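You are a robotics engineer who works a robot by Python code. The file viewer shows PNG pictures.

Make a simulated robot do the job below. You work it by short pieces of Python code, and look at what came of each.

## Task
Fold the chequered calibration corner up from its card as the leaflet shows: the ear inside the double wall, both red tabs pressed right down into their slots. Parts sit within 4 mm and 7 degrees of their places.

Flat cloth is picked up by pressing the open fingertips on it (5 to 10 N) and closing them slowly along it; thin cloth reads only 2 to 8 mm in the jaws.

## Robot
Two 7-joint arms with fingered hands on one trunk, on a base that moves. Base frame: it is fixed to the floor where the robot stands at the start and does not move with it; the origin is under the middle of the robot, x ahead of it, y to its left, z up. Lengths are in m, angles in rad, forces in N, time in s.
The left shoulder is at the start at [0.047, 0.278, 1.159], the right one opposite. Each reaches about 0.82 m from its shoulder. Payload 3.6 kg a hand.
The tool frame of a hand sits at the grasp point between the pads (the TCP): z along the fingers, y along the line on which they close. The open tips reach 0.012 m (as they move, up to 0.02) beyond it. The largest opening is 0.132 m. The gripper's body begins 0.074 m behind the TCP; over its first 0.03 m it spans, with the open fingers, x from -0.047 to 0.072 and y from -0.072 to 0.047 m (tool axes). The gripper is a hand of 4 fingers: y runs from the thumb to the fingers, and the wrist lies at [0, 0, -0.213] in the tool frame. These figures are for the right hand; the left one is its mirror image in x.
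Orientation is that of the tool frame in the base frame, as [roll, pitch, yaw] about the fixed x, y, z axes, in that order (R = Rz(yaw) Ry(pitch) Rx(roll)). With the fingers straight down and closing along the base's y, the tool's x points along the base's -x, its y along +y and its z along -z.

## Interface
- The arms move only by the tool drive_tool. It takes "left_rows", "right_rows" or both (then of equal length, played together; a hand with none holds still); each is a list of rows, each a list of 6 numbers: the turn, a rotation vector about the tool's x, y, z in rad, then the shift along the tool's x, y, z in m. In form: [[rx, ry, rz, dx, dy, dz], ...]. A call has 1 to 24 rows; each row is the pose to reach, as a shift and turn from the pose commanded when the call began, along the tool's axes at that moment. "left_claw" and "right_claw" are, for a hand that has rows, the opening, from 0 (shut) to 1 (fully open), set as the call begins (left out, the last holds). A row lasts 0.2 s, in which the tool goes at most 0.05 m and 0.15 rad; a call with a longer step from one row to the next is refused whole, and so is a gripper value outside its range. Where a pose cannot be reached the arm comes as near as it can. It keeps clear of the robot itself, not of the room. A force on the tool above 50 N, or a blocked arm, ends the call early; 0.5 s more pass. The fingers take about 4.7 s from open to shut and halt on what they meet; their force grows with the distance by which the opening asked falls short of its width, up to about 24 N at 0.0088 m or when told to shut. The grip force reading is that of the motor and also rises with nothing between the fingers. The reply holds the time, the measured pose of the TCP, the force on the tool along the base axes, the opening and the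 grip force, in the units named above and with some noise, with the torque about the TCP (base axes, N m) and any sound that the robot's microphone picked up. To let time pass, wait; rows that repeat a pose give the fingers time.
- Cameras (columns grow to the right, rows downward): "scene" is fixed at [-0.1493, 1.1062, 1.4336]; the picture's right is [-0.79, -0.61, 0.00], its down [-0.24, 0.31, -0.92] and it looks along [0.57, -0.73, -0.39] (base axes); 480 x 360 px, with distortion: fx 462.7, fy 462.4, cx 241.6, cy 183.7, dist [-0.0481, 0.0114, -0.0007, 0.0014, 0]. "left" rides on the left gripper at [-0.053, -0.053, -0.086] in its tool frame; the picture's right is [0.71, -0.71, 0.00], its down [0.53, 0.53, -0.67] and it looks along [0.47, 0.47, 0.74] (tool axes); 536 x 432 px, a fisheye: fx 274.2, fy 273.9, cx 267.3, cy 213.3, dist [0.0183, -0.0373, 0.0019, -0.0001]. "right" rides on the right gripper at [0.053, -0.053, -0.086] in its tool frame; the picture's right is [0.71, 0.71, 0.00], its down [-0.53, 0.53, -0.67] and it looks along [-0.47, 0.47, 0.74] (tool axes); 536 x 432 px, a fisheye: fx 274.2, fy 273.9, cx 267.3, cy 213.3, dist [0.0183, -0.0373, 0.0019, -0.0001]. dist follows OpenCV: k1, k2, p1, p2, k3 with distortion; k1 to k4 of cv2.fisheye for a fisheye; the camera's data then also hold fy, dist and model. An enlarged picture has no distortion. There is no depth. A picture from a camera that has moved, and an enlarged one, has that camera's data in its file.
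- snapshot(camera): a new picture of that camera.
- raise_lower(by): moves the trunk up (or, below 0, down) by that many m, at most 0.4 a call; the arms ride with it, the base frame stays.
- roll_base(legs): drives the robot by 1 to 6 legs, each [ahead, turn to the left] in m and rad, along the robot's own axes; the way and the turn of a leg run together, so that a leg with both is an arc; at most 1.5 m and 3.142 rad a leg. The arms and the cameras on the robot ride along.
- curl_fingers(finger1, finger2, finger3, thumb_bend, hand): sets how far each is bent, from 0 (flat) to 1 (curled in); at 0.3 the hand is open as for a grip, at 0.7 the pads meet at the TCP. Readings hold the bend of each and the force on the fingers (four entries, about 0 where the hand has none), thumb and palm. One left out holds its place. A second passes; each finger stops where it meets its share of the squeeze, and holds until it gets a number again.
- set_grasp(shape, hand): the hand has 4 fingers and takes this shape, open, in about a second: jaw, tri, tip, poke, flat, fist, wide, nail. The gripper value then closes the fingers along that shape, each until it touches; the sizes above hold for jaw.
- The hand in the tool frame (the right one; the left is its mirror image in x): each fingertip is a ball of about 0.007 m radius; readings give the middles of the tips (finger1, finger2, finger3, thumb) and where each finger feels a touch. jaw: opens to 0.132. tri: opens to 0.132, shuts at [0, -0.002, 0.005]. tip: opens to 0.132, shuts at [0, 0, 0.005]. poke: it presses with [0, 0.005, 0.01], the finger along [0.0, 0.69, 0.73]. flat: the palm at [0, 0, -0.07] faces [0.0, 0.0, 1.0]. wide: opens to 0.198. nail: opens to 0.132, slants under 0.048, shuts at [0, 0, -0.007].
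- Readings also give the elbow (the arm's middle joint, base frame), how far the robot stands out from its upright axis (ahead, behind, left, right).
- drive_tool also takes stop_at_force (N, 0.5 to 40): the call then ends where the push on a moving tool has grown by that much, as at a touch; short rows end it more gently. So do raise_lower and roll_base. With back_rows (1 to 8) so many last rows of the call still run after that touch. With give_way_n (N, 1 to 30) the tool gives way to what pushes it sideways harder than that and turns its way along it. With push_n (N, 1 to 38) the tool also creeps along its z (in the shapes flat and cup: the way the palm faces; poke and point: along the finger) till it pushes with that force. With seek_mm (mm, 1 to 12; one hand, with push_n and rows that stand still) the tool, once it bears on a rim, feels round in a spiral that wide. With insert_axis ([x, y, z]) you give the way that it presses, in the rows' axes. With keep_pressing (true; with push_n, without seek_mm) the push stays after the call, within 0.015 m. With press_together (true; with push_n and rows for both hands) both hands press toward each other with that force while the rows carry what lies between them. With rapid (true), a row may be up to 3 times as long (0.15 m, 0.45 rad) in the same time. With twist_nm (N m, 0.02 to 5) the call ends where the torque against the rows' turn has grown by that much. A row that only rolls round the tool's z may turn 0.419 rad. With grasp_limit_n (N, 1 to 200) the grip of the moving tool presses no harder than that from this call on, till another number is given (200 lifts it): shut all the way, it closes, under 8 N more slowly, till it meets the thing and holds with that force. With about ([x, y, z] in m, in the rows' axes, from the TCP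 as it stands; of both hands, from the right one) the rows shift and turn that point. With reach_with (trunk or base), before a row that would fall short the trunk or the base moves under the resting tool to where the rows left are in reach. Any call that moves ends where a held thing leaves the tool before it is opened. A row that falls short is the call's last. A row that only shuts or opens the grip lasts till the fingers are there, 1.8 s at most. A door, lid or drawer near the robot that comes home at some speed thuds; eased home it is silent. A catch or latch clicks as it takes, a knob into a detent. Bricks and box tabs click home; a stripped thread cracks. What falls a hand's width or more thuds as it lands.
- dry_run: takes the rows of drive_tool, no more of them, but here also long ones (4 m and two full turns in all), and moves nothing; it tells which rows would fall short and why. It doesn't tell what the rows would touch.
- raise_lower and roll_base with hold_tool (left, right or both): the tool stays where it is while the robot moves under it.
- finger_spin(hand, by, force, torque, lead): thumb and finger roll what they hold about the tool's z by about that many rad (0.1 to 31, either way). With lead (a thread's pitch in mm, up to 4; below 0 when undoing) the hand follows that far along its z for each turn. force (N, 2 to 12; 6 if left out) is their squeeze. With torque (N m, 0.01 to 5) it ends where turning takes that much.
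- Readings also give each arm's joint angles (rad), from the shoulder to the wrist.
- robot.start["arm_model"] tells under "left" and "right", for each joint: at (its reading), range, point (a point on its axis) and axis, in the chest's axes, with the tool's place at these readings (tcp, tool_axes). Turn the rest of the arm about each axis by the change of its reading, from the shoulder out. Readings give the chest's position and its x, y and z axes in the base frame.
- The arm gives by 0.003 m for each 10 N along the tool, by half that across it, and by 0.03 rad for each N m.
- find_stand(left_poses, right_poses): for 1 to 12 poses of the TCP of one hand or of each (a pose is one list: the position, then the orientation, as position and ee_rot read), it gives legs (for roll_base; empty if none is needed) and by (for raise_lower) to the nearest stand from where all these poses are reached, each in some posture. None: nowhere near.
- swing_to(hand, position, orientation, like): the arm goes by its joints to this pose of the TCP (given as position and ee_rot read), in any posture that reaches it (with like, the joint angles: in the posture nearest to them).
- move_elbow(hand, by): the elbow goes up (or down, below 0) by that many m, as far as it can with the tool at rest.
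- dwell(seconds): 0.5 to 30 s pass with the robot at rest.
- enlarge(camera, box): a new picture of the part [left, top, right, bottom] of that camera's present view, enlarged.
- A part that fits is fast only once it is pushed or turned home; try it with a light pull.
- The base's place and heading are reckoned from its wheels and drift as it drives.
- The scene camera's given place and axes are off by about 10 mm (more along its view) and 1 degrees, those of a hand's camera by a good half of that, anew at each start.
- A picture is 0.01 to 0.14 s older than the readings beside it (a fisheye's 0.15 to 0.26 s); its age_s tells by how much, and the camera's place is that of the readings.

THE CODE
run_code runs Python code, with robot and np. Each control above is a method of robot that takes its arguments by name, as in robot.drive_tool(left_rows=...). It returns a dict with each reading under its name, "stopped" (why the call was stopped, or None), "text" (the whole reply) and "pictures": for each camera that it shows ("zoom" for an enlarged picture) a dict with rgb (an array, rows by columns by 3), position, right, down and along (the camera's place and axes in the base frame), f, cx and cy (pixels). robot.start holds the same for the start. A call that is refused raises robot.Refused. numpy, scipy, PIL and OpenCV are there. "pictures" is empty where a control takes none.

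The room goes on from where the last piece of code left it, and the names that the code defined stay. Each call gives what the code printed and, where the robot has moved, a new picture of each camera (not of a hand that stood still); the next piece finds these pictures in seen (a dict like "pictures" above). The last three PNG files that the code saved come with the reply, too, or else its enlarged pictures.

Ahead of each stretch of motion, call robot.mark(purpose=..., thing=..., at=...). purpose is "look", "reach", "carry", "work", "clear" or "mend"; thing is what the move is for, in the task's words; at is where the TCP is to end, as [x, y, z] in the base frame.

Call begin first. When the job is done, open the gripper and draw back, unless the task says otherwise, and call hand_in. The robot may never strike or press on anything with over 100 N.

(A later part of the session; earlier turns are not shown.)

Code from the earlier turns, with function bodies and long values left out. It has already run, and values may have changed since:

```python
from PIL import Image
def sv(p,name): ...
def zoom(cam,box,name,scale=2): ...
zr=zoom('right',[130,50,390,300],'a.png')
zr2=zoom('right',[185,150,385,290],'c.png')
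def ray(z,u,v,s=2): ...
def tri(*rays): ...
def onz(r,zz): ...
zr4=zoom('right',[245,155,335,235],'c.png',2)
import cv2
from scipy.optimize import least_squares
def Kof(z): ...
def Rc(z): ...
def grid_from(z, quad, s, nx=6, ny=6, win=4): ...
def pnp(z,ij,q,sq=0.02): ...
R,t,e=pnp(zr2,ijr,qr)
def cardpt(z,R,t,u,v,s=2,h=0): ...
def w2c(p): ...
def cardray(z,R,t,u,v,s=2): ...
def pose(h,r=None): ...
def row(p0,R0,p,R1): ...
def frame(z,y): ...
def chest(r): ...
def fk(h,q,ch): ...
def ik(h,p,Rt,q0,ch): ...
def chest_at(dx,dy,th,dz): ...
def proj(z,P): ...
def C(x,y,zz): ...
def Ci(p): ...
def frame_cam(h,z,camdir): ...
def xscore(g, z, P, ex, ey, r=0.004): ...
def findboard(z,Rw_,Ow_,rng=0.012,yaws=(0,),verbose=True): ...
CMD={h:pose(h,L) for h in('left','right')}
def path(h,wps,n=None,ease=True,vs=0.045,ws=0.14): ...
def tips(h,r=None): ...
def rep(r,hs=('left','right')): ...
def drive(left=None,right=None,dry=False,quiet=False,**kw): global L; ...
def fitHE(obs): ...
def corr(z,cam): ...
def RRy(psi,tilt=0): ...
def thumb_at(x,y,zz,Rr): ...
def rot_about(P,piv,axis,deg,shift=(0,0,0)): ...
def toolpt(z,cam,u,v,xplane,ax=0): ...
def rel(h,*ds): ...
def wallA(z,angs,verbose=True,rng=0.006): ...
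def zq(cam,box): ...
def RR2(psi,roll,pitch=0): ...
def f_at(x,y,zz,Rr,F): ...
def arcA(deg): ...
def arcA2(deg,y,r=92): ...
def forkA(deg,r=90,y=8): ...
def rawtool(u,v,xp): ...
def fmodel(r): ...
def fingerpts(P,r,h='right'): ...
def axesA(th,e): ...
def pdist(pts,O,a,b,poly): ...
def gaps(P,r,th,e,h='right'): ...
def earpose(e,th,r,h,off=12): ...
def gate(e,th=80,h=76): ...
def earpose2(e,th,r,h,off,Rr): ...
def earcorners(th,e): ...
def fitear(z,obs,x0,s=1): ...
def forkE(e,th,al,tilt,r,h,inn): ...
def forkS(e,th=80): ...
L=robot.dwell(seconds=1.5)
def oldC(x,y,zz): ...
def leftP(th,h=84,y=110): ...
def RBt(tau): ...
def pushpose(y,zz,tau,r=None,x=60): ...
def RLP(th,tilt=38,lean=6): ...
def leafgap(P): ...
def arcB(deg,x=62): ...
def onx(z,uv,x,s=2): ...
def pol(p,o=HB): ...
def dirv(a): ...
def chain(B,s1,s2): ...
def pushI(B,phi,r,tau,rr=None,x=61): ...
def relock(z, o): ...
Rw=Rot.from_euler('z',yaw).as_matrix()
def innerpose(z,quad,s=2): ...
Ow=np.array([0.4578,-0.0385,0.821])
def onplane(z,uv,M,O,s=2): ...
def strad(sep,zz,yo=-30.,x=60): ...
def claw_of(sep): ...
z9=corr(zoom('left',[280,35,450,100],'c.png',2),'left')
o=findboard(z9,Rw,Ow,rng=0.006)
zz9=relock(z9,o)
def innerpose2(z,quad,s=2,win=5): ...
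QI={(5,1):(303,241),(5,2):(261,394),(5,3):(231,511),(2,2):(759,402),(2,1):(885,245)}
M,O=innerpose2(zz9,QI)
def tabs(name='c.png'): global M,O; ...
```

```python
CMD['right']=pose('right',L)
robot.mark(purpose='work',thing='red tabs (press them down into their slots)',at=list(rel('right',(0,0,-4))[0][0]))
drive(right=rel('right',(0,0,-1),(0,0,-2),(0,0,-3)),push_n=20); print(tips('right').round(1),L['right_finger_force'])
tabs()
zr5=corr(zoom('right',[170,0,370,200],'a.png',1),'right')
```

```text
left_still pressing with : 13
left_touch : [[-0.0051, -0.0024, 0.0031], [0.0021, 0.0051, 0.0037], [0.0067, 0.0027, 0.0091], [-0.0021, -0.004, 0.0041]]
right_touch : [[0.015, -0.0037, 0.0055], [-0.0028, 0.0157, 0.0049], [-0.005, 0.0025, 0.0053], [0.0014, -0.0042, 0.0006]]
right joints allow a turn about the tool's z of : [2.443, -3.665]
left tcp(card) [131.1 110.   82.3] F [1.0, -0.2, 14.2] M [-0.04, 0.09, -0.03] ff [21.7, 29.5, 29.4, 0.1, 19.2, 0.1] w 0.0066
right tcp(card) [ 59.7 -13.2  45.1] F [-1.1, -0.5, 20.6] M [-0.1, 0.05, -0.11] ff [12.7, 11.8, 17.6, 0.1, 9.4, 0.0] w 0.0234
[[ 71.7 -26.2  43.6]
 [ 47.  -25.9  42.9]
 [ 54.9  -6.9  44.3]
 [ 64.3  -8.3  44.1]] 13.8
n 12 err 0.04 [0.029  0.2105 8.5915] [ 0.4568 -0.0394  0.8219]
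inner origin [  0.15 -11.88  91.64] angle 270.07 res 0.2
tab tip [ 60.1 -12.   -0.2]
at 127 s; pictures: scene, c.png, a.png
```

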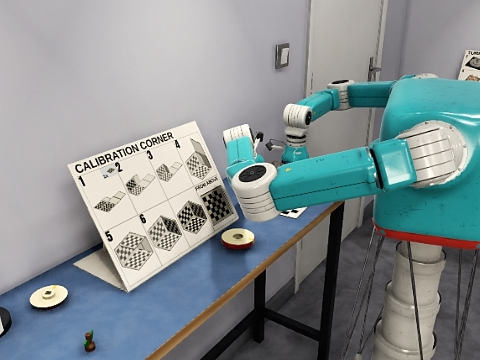

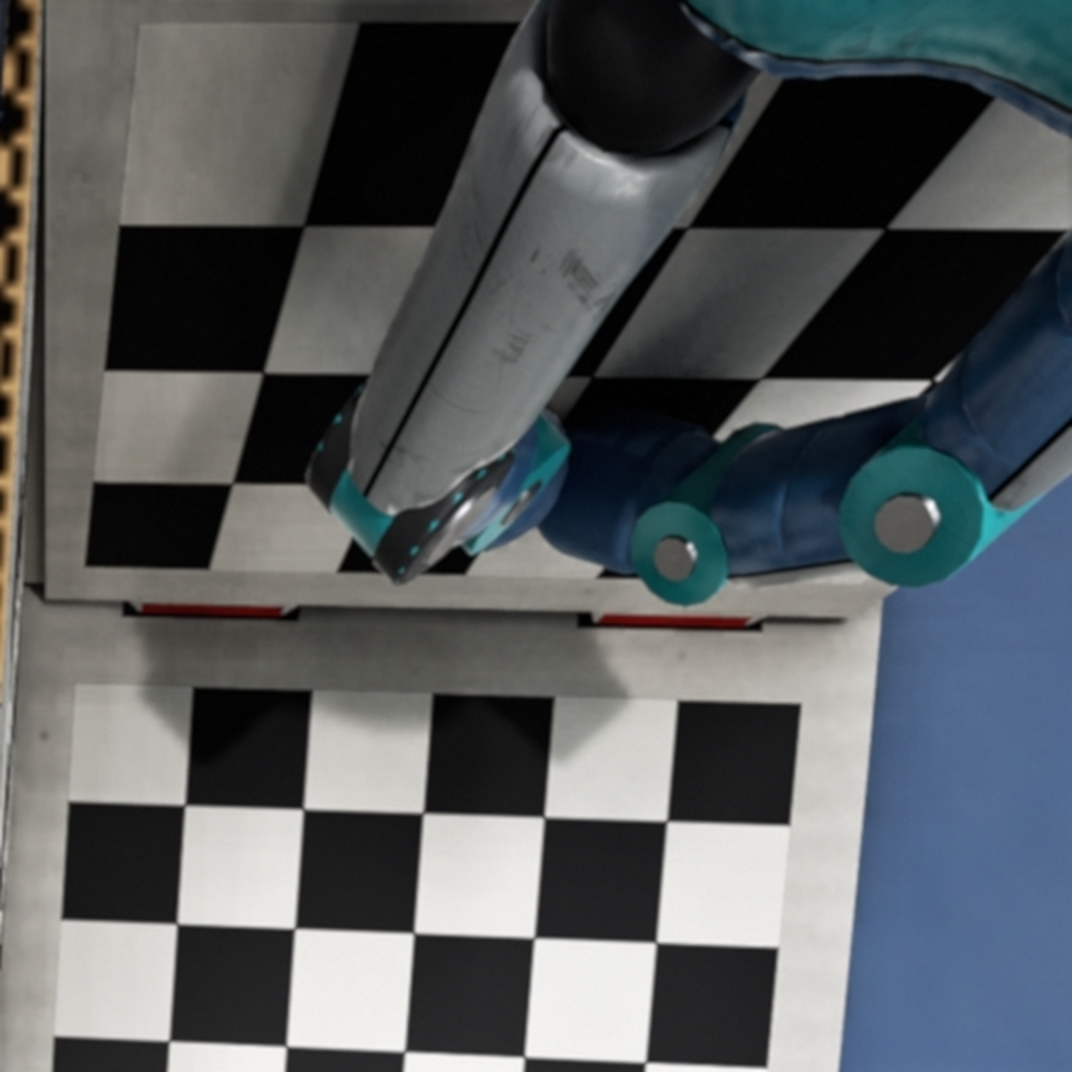

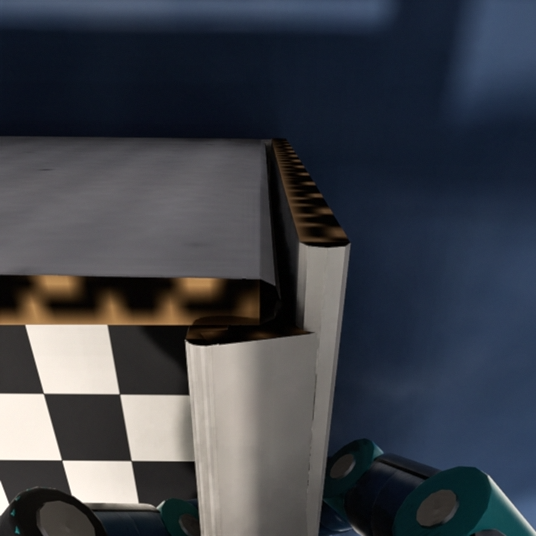

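```python
CMD['right']=pose('right',L)
robot.mark(purpose='work',thing='red tabs (press them down into their slots)',at=list(rel('right',(0,0,-10))[0][0]))
drive(right=rel('right',(0,0,-0.5),(0,0,-1.5),(0,0,-3),(0,0,-4.5),(0,0,-6),(0,0,-7)),push_n=22,grasp_limit_n=6); print(tips('right').round(1),L['right_finger_force'])
tabs()
zr5=corr(zoom('right',[170,0,370,200],'a.png',1),'right')
```

```text
left_still pressing with : 13
left_touch : [[-0.0051, -0.0018, 0.004], [0.0018, 0.0052, 0.0049], [0.0063, 0.003, 0.009], [-0.0024, -0.0049, 0.0038]]
right_touch : [[0.015, -0.0029, 0.0044], [-0.0045, 0.0145, 0.0028], [-0.0052, 0.003, 0.0019], [0.0025, -0.0053, 0.0036]]
right joints allow a turn about the tool's z of : [2.443, -3.665]
left tcp(card) [131.  110.1  82.3] F [0.8, 0.9, 13.9] M [-0.03, 0.12, -0.04] ff [21.5, 28.3, 29.0, 0.1, 18.6, 0.0] w 0.006
right tcp(card) [ 61.  -13.3  29.9] F [-1.5, -1.4, 19.3] M [-0.05, 0.02, -0.06] ff [3.3, 2.4, 3.8, 0.0, 1.3, 14.4] w 0.0217
[[ 74.7 -26.2  27.5]
 [ 47.5 -26.3  26.1]
 [ 54.9  -7.4  28.4]
 [ 67.3  -6.3  27.1]] 6.4
n 12 err 0.03 [0.0002 0.2006 8.6233] [ 0.4569 -0.0394  0.8219]
inner origin [  0.14 -11.91  91.59] angle 270.05 res 0.19
tab tip [ 60.1 -12.   -0.2]
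at 129 s; pictures: scene, right, c.png, a.png
```

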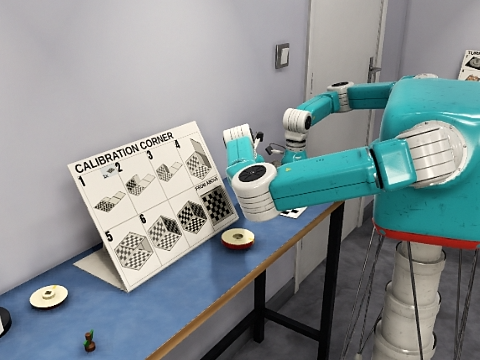

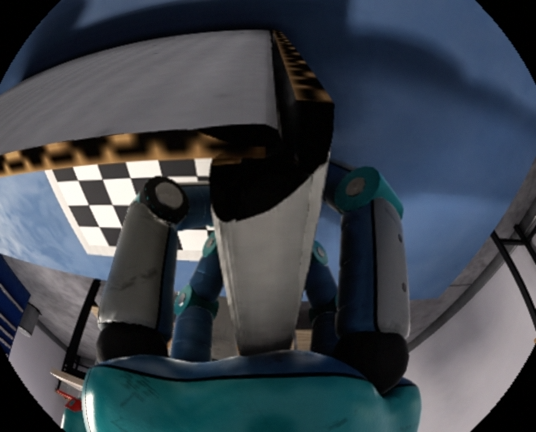

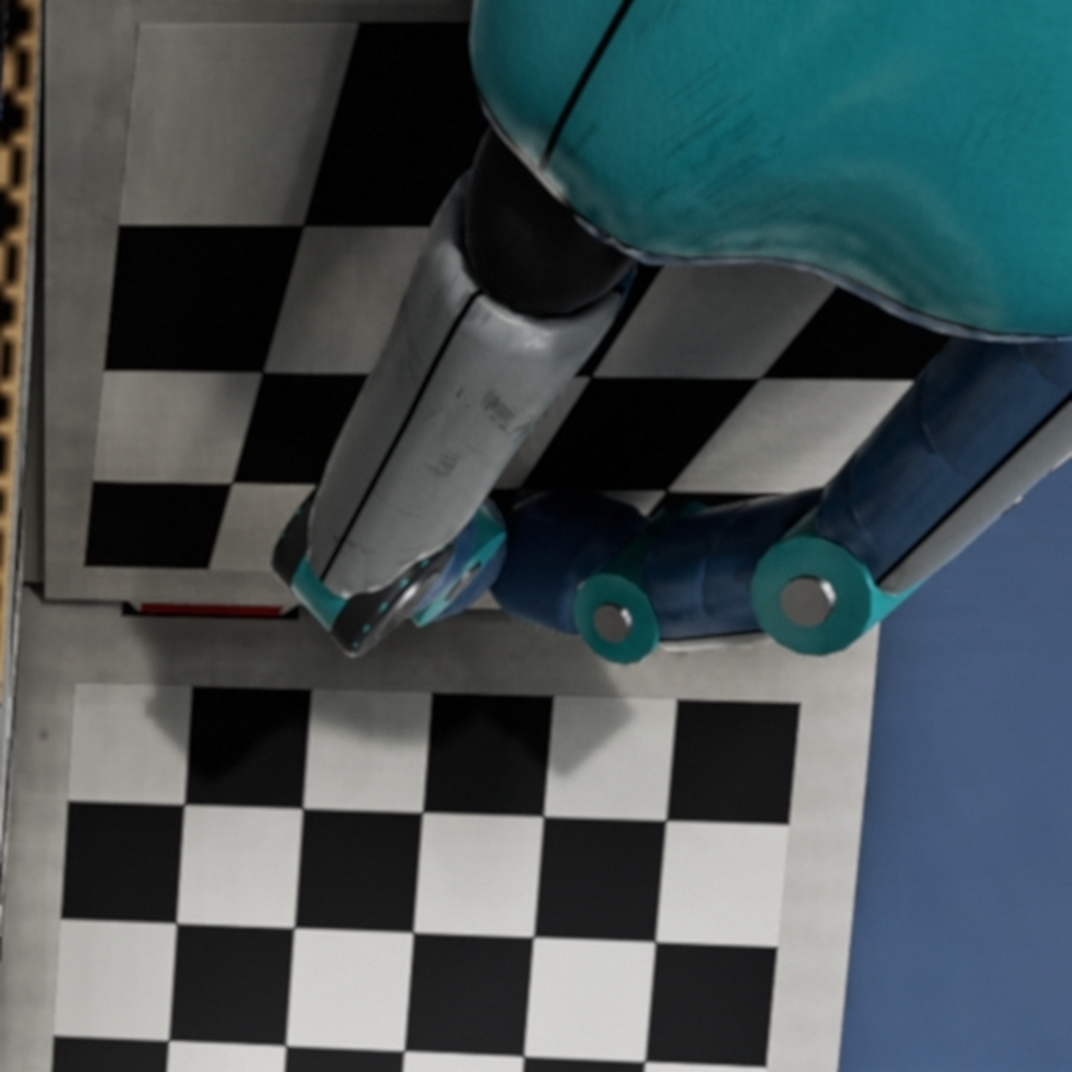

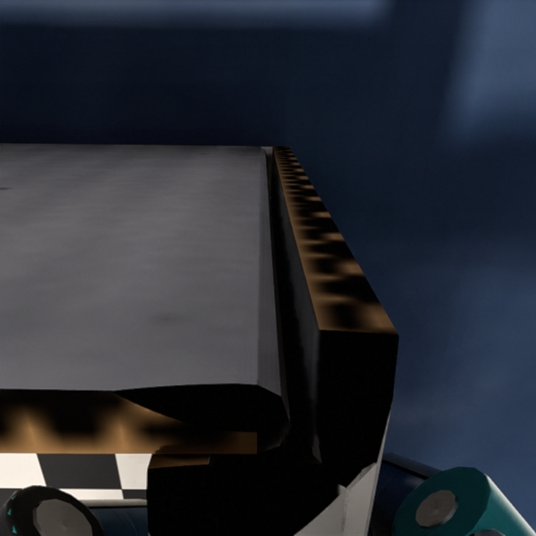

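```python
CMD['right']=pose('right',L)
drive(right=rel('right',*[(0,0,0)]*5),push_n=34); print(tips('right').round(1),L['right_finger_force'])
QI0=QI; QI={k:v for k,v in QI0.items()}
tabs()
```

```text
left_mean force : [1.77, 0.35, 13.25]
left_still pressing with : 13
left_touch : [[-0.0056, -0.0017, 0.0044], [0.0024, 0.0047, 0.0051], [0.0056, 0.0031, 0.0084], [-0.002, -0.0041, 0.0037]]
right_mean force : [-0.76, -2.08, 32.17]
right_touch : [[0.0153, -0.0027, 0.0014], [-0.004, 0.0148, 0.003], [-0.0051, 0.0034, 0.0019], [0.003, -0.0048, 0.002]]
right joints allow a turn about the tool's z of : [2.443, -3.665]
left tcp(card) [130.8 110.2  82.3] F [2.0, 1.1, 13.7] M [-0.03, 0.11, -0.04] ff [21.7, 28.4, 28.4, 0.0, 18.3, 0.0] w 0.006
right tcp(card) [ 61.  -13.1  30.4] F [-1.9, -2.4, 34.4] M [-0.09, 0.05, -0.02] ff [3.8, 2.4, 3.0, 0.0, 1.5, 29.9] w 0.0231
[[ 72.7 -26.   28.7]
 [ 47.5 -26.9  27.2]
 [ 54.9  -7.2  28.9]
 [ 68.   -7.3  28.5]] 6.0
n 12 err 0.03 [0.0429 0.2198 8.6834] [ 0.4568 -0.0394  0.8219]
inner origin [  0.16 -11.92  91.58] angle 269.96 res 0.17
tab tip [ 60.2 -11.9  -0.2]
at 130 s; pictures: scene, c.png
```

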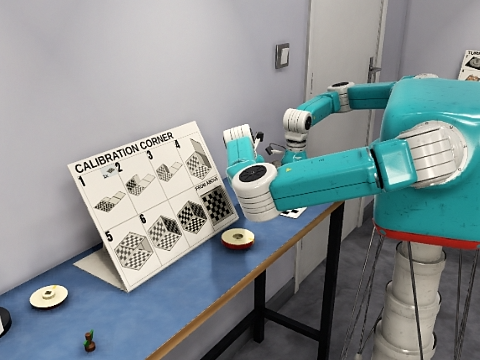

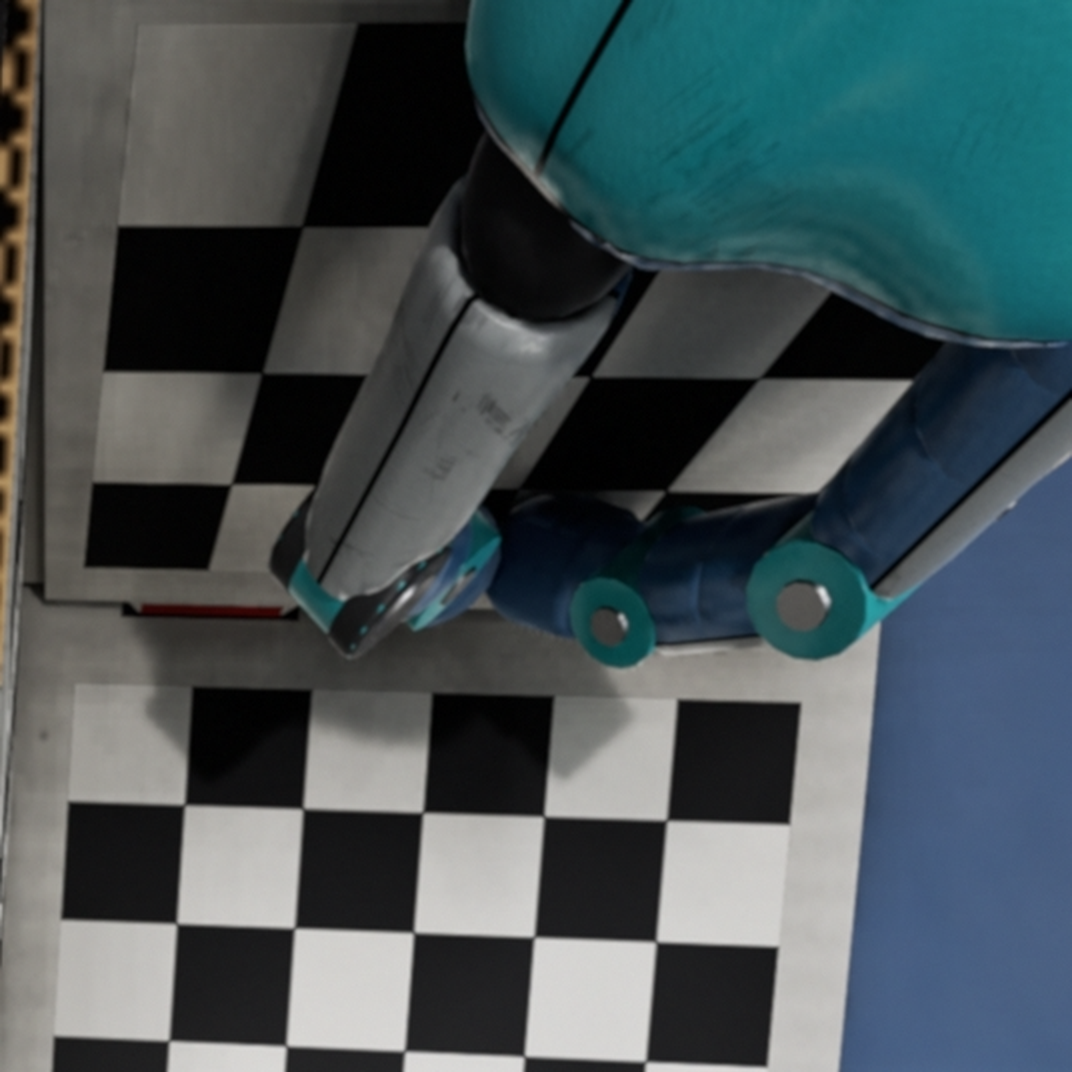

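```python
z8=corr(zoom('left',[240,0,460,200],'a.png',2),'left'); o=findboard(z8,Rw,Ow,rng=0.008); zz8=relock(z8,o)
z10=relock(corr(zoom('left',[262,0,302,40],'b.png',2),'left'),o)
zr5=corr(zoom('right',[180,70,360,250],'c.png',2),'right')
print(Ci(zz8['position']))
```

```text
n 20 err 0.04 [-0.0022  0.2022  8.6841] [ 0.4569 -0.0394  0.8219]
[124.5074 103.0014 202.8076]
at 130 s; pictures: a.png, b.png, c.png
```

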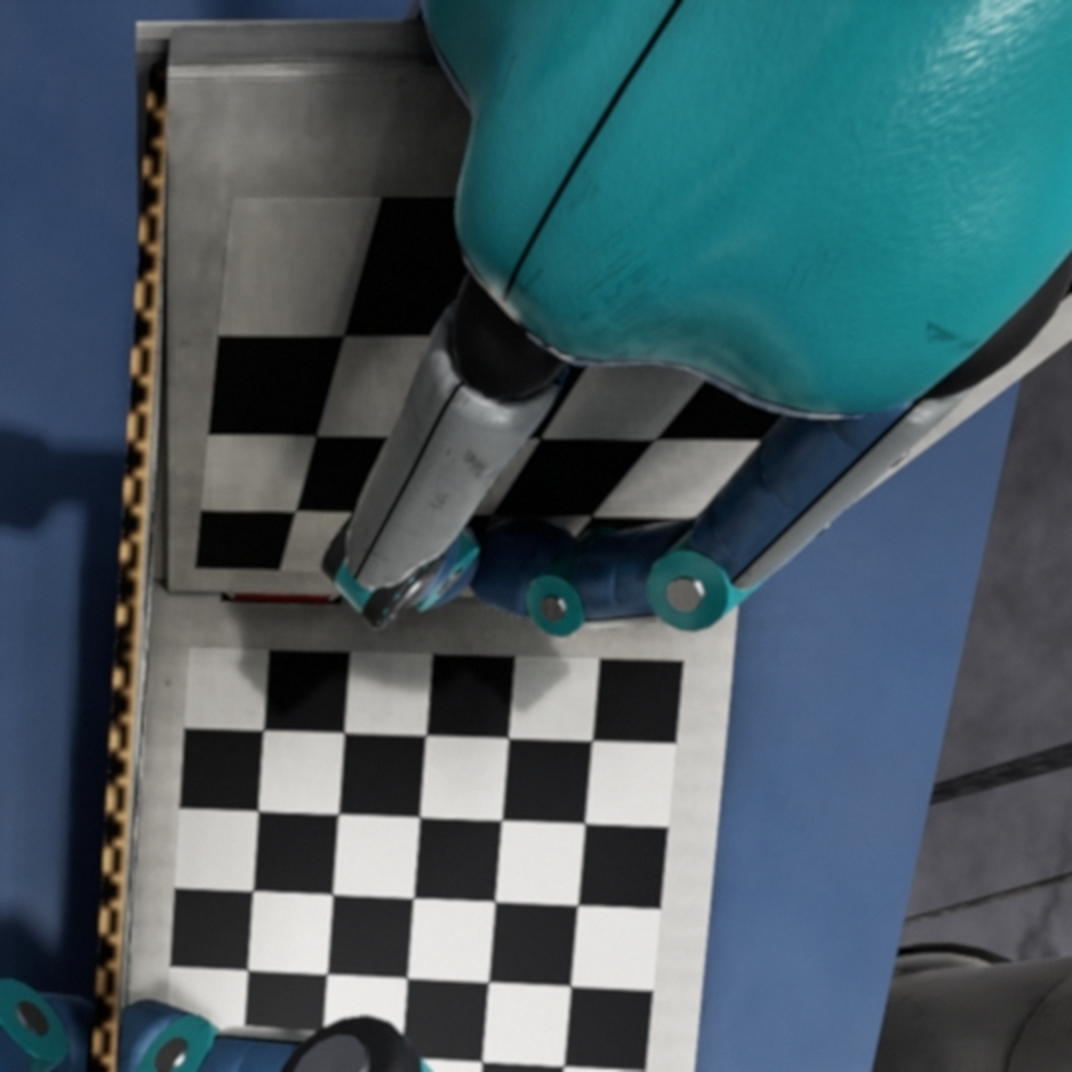

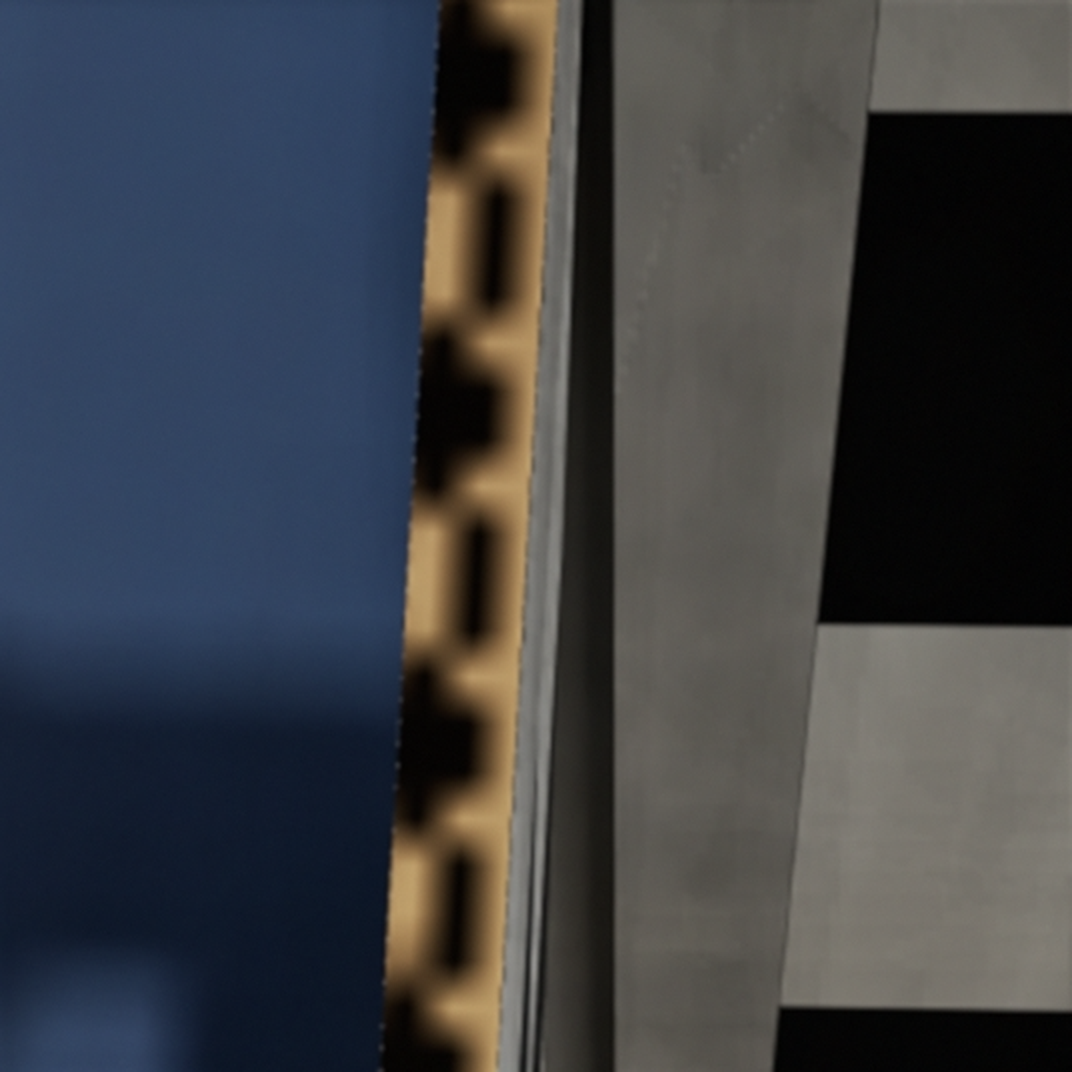

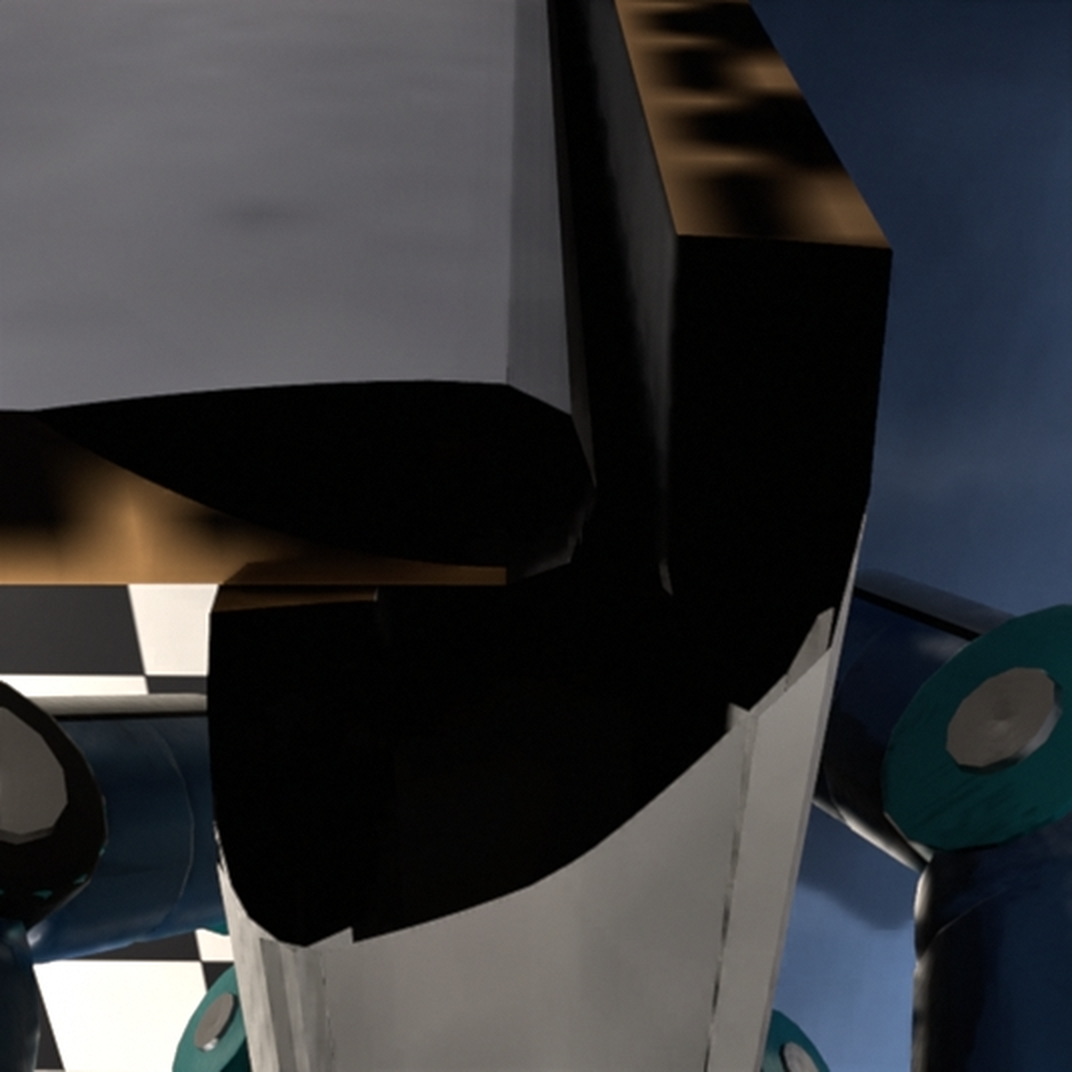

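```python
for uv in ((166,120),(146,120),(145,500),(122,500),(118,1000),(92,1000)): print('A top',Ci(onz(ray(zz8,*uv),0.821+0.1017)).round(1))
for uv in ((168,80),(168,589),(168,66)): q=onplane(zz8,uv,M,O); print('inner',q,(O+M@q).round(1))
for uv,x_ in (((137,21),132.3),((137,37),132.3),((172,28),128.5),((168,64),128.5)): print(onx(zz8,uv,x_).round(1))
def ony(z,uv,y,s=2):
    o_,d=ray(z,*uv,s=s); o_=Ci(o_); d=Rw.T@d; return (o_+d*(y-o_[1])/d[1]).round(1)
print('B top silhouette',ony(zz8,(137,21),-21),'spine2 corner',ony(zz8,(168,66),-13))
z10=relock(corr(zoom('left',[240,0,330,60],'b.png',2),'left'),o)
for uv in ((353,615),(350,621),(571,379),(581,372),(574,375)): print(cardpt(zr,R,t,*uv)*1000)
for uv in ((102,348),(94,356)): print(cardpt(zr2,R,t,*uv)*1000)
for uv in ((841,292),(866,316),(655,443),(681,464),(396,653),(420,673),(241,778),(266,797)): print('slot',cardpt(zr4,R,t,*uv)*1000)
Image.open('a.png').crop((100,0,420,240)).resize((1280,960),Image.LANCZOS).save('c.png')
```

```text
A top [128.8 -10.5 101.7]
A top [131.3 -10.5 101.7]
A top [128.8  34.1 101.7]
A top [131.6  34.1 101.7]
A top [128.6  96.2 101.7]
A top [131.9  96.3 101.7]
inner [128.6 -12.8   0. ] [128.8 -11.9 104.4]
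inner [125.8  88.2   0. ] [126.  -11.9   3.4]
inner [128.6 -14.1   0. ] [128.8 -11.9 105.7]
[132.3 -11.1 110.4]
[132.3 -10.8 109.2]
[128.5 -13.7 107.6]
[128.5  -3.9 112.6]
B top silhouette [133.  -21.  102.3] spine2 corner [128.8 -13.  104.8]
[ 128.6007 -125.0285    0.    ]
[ 132.1418 -124.2296   -0.    ]
[  -9.3951 -124.7882    0.    ]
[ -13.5888 -123.8684    0.    ]
[ -11.1518 -124.965     0.    ]
[ 128.8142 -123.9752    0.    ]
[ 132.7065 -124.1047    0.    ]
slot [  7.1211 -15.9225   0.    ]
slot [  7.329  -11.1413   0.    ]
slot [ 36.9476 -15.9121   0.    ]
slot [ 36.9559 -11.1919   0.    ]
slot [ 82.5633 -15.9274   0.    ]
slot [ 82.8907 -11.2462   0.    ]
slot [112.3743 -16.0199   0.    ]
slot [112.6573 -11.1967   0.    ]
at 130 s; pictures: b.png, c.png
```

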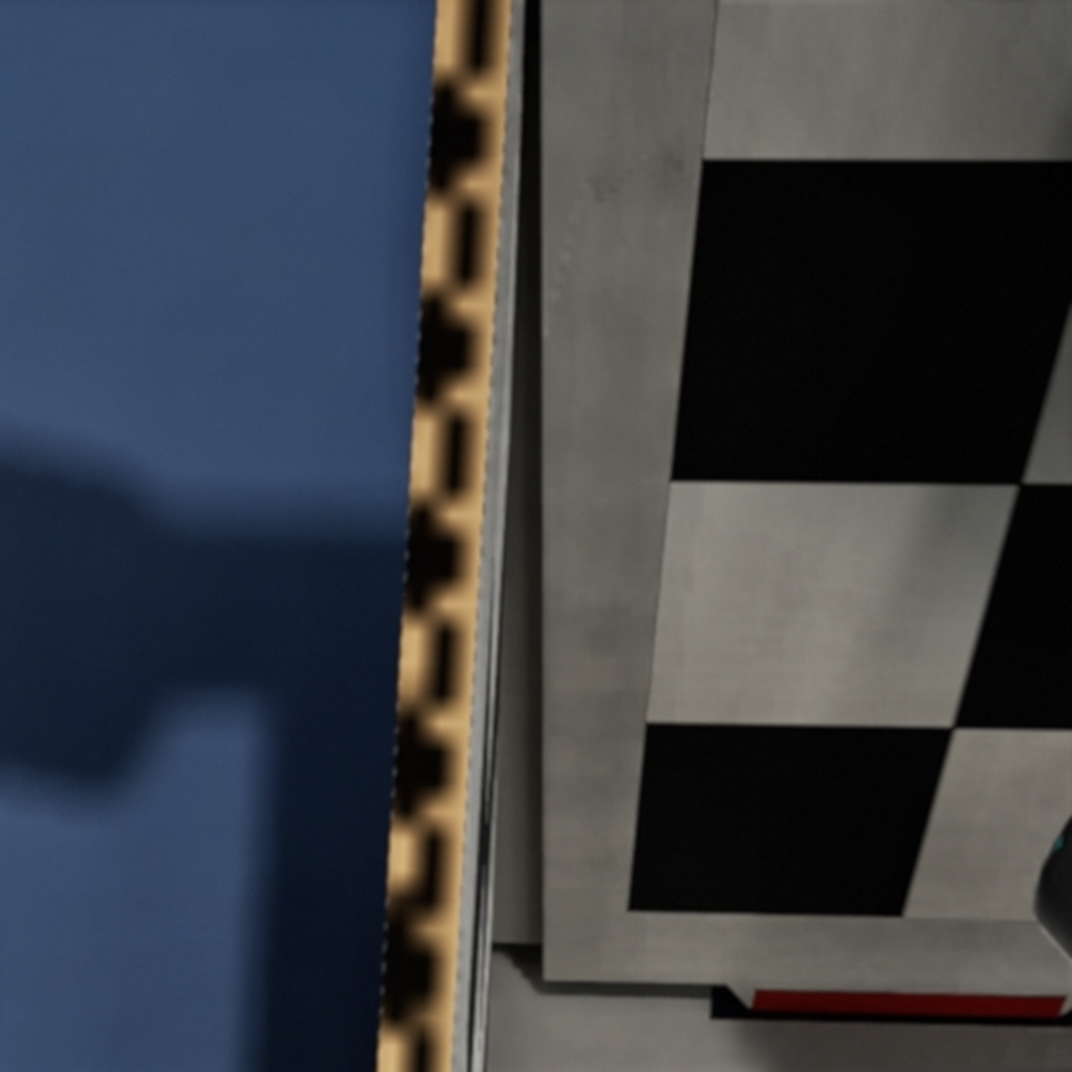

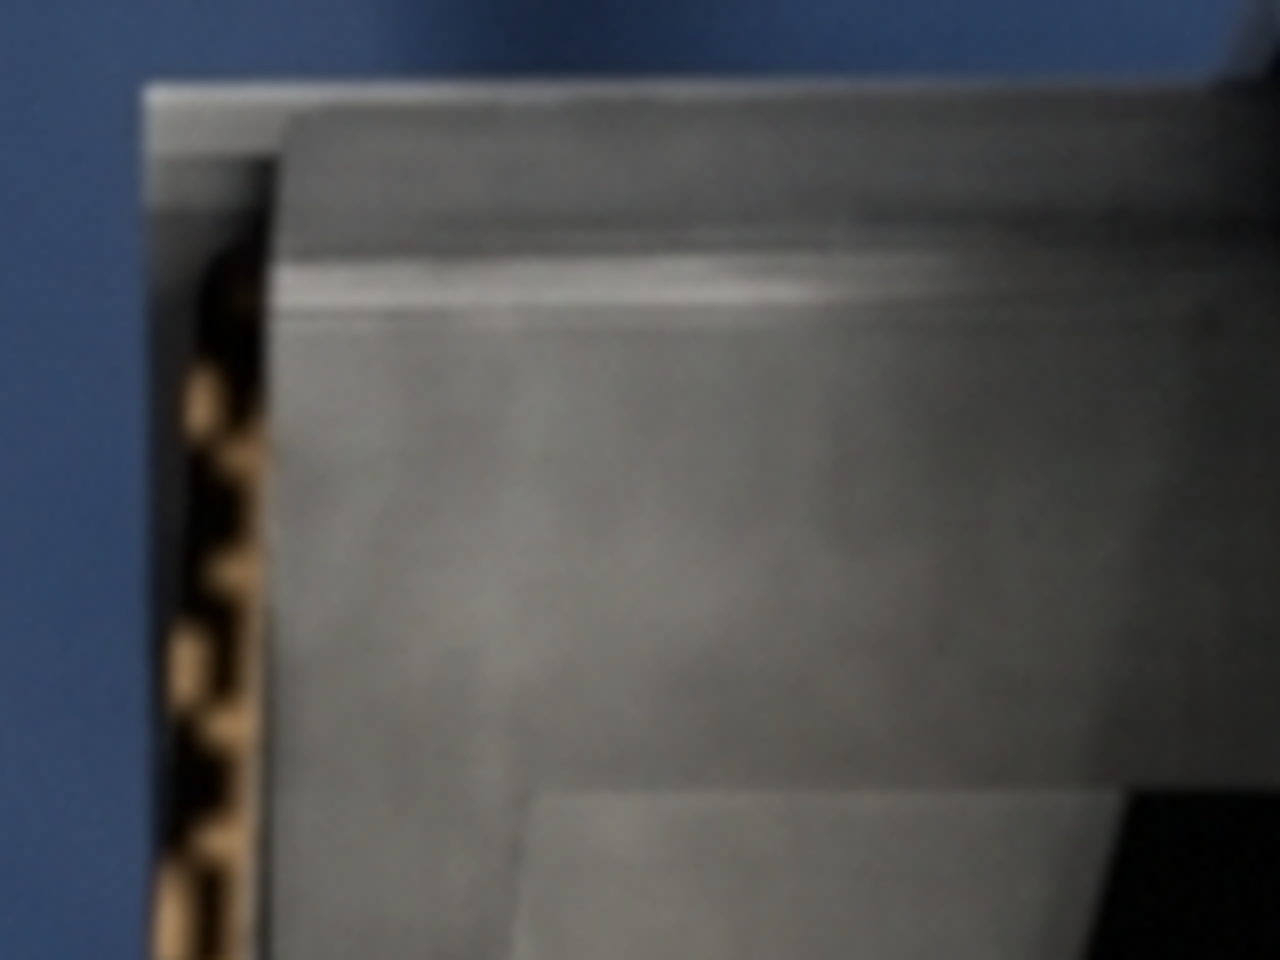

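```python
CMD['left']=pose('left',L); P0=CMD['left']; piv=C(131.5,0,-1.2)
pl=[rot_about(P0,piv,[0,1,0],a) for a in (0.5,1.1,1.6)]
robot.mark(purpose='mend',thing='chequered wall (ease it off the top fold)',at=list(pl[-1][0]))
ax=[float(v) for v in CMD['left'][1].T@np.array([0,0,-1.])]
drive(left=pl,push_n=10,insert_axis=ax,keep_pressing=True)
tabs()
z8=corr(zoom('left',[240,0,460,200],'a.png',2),'left'); o=findboard(z8,Rw,Ow,rng=0.008); zz8=relock(z8,o)
```

```text
left_still pressing with : 10
left_touch : [[-0.004, -0.0019, 0.0042], [0.0023, 0.0048, 0.0049], [0.0058, 0.0026, 0.0083], [-0.0014, -0.0058, 0.0039]]
right_touch : [[0.0153, -0.0031, 0.0019], [-0.0038, 0.0151, 0.0028], [-0.0048, 0.0032, 0.0024], [0.0029, -0.0046, 0.0016]]
left joints allow a turn about the tool's z of : [1.571, -4.363]
heard : click, click
left tcp(card) [131.5 110.1  82.4] F [-1.4, 0.2, 10.6] M [-0.02, 0.06, -0.08] ff [19.7, 27.9, 26.3, 0.0, 21.0, 0.0] w 0.0062
right tcp(card) [ 59.  -13.4  28.1] F [-0.7, -1.0, 30.1] M [-0.15, -0.09, -0.05] ff [3.2, 2.3, 2.9, 0.0, 1.4, 28.2] w 0.0231
n 11 err 0.04 [0.2065 0.1424 8.7179] [ 0.458  -0.0379  0.8228]
inner origin [  0.12 -12.05  89.08] angle 270.05 res 0.26
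tab tip [ 60.1 -12.1  -2.7]
n 20 err 0.05 [0.1561 0.1782 8.731 ] [ 0.458  -0.0379  0.8229]
at 132 s; pictures: scene, c.png, a.png
```

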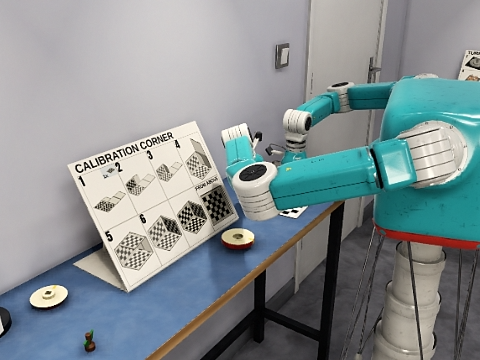

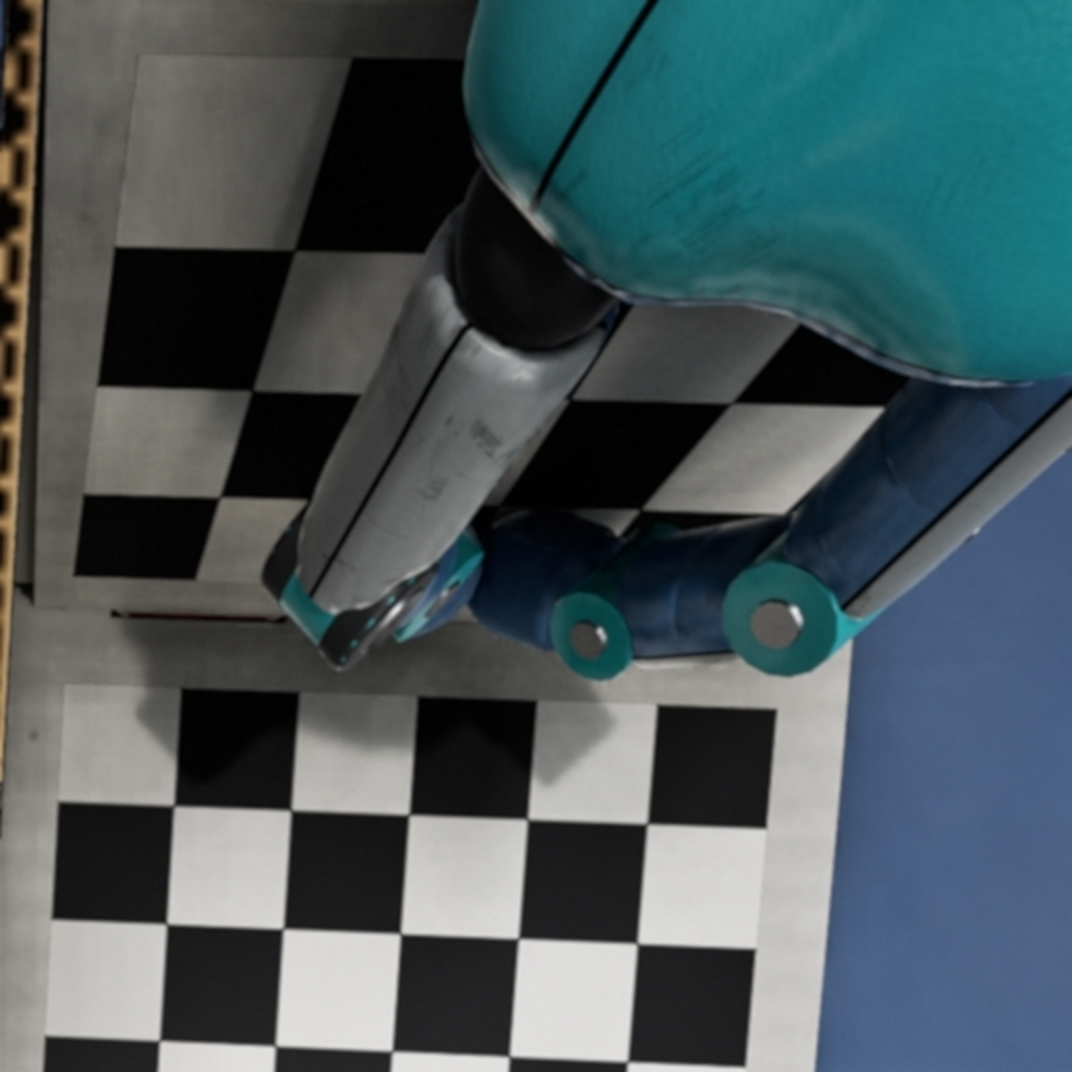

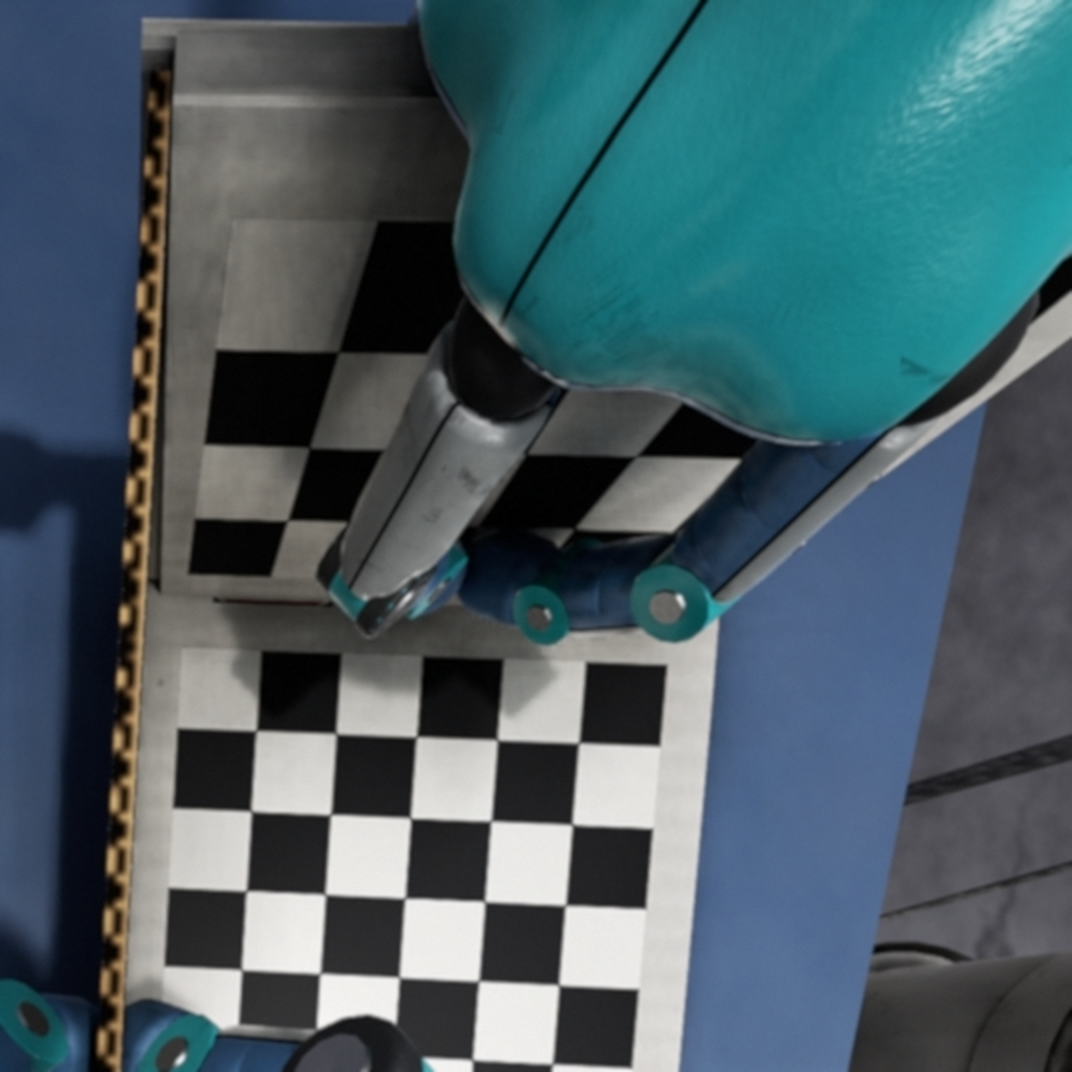

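```python
CMD['right']=pose('right',L)
pp=rel('right',(0,0,4),(0,0,9),(0,-1,15),(0,-2,25),(0,-3,40),(0,-3,58),(0,-3,77),(-2,-5,96),(-7,-14,113),(-15,-30,127),(-24,-50,137),(-31,-68,143),(-35,-80,146),(-36,-85,147))
robot.mark(purpose='clear',thing='double wall',at=list(pp[-1][0]))
drive(right=pp,right_claw=0.42,grasp_limit_n=200)
tabs()
z8=corr(zoom('left',[240,0,490,230],'a.png',2),'left'); o=findboard(z8,Rw,Ow,rng=0.008); zz8=relock(z8,o)
```

```text
left_still pressing with : 10
left_touch : [[-0.0033, -0.0022, 0.0036], [0.0019, 0.0048, 0.0048], [0.006, 0.0032, 0.0091], [-0.0019, -0.0045, 0.0039]]
right joints allow a turn about the tool's z of : [2.269, -3.665]
left tcp(card) [133.  108.8  82.8] F [-1.0, 0.3, 9.7] M [-0.02, 0.11, -0.06] ff [19.8, 27.5, 27.7, 0.1, 19.2, 0.0] w 0.0063
right tcp(card) [  26.4 -100.3  161.9] F [0.4, -0.6, 0.0] M [-0.03, -0.02, 0.0] ff [0.1, 0.0, 0.0, 0.1, 0.1, 0.0] w 0.0542
n 11 err 0.03 [0.1054 0.2599 8.3709] [ 0.456  -0.0374  0.8213]
inner origin [  0.14 -11.81  89.37] angle 269.39 res 0.08
tab tip [ 60.1 -10.8  -2.4]
n 22 err 0.10 [0.1254 0.3776 8.3365] [ 0.4562 -0.0374  0.8215]
at 135 s; pictures: scene, right, c.png, a.png
```

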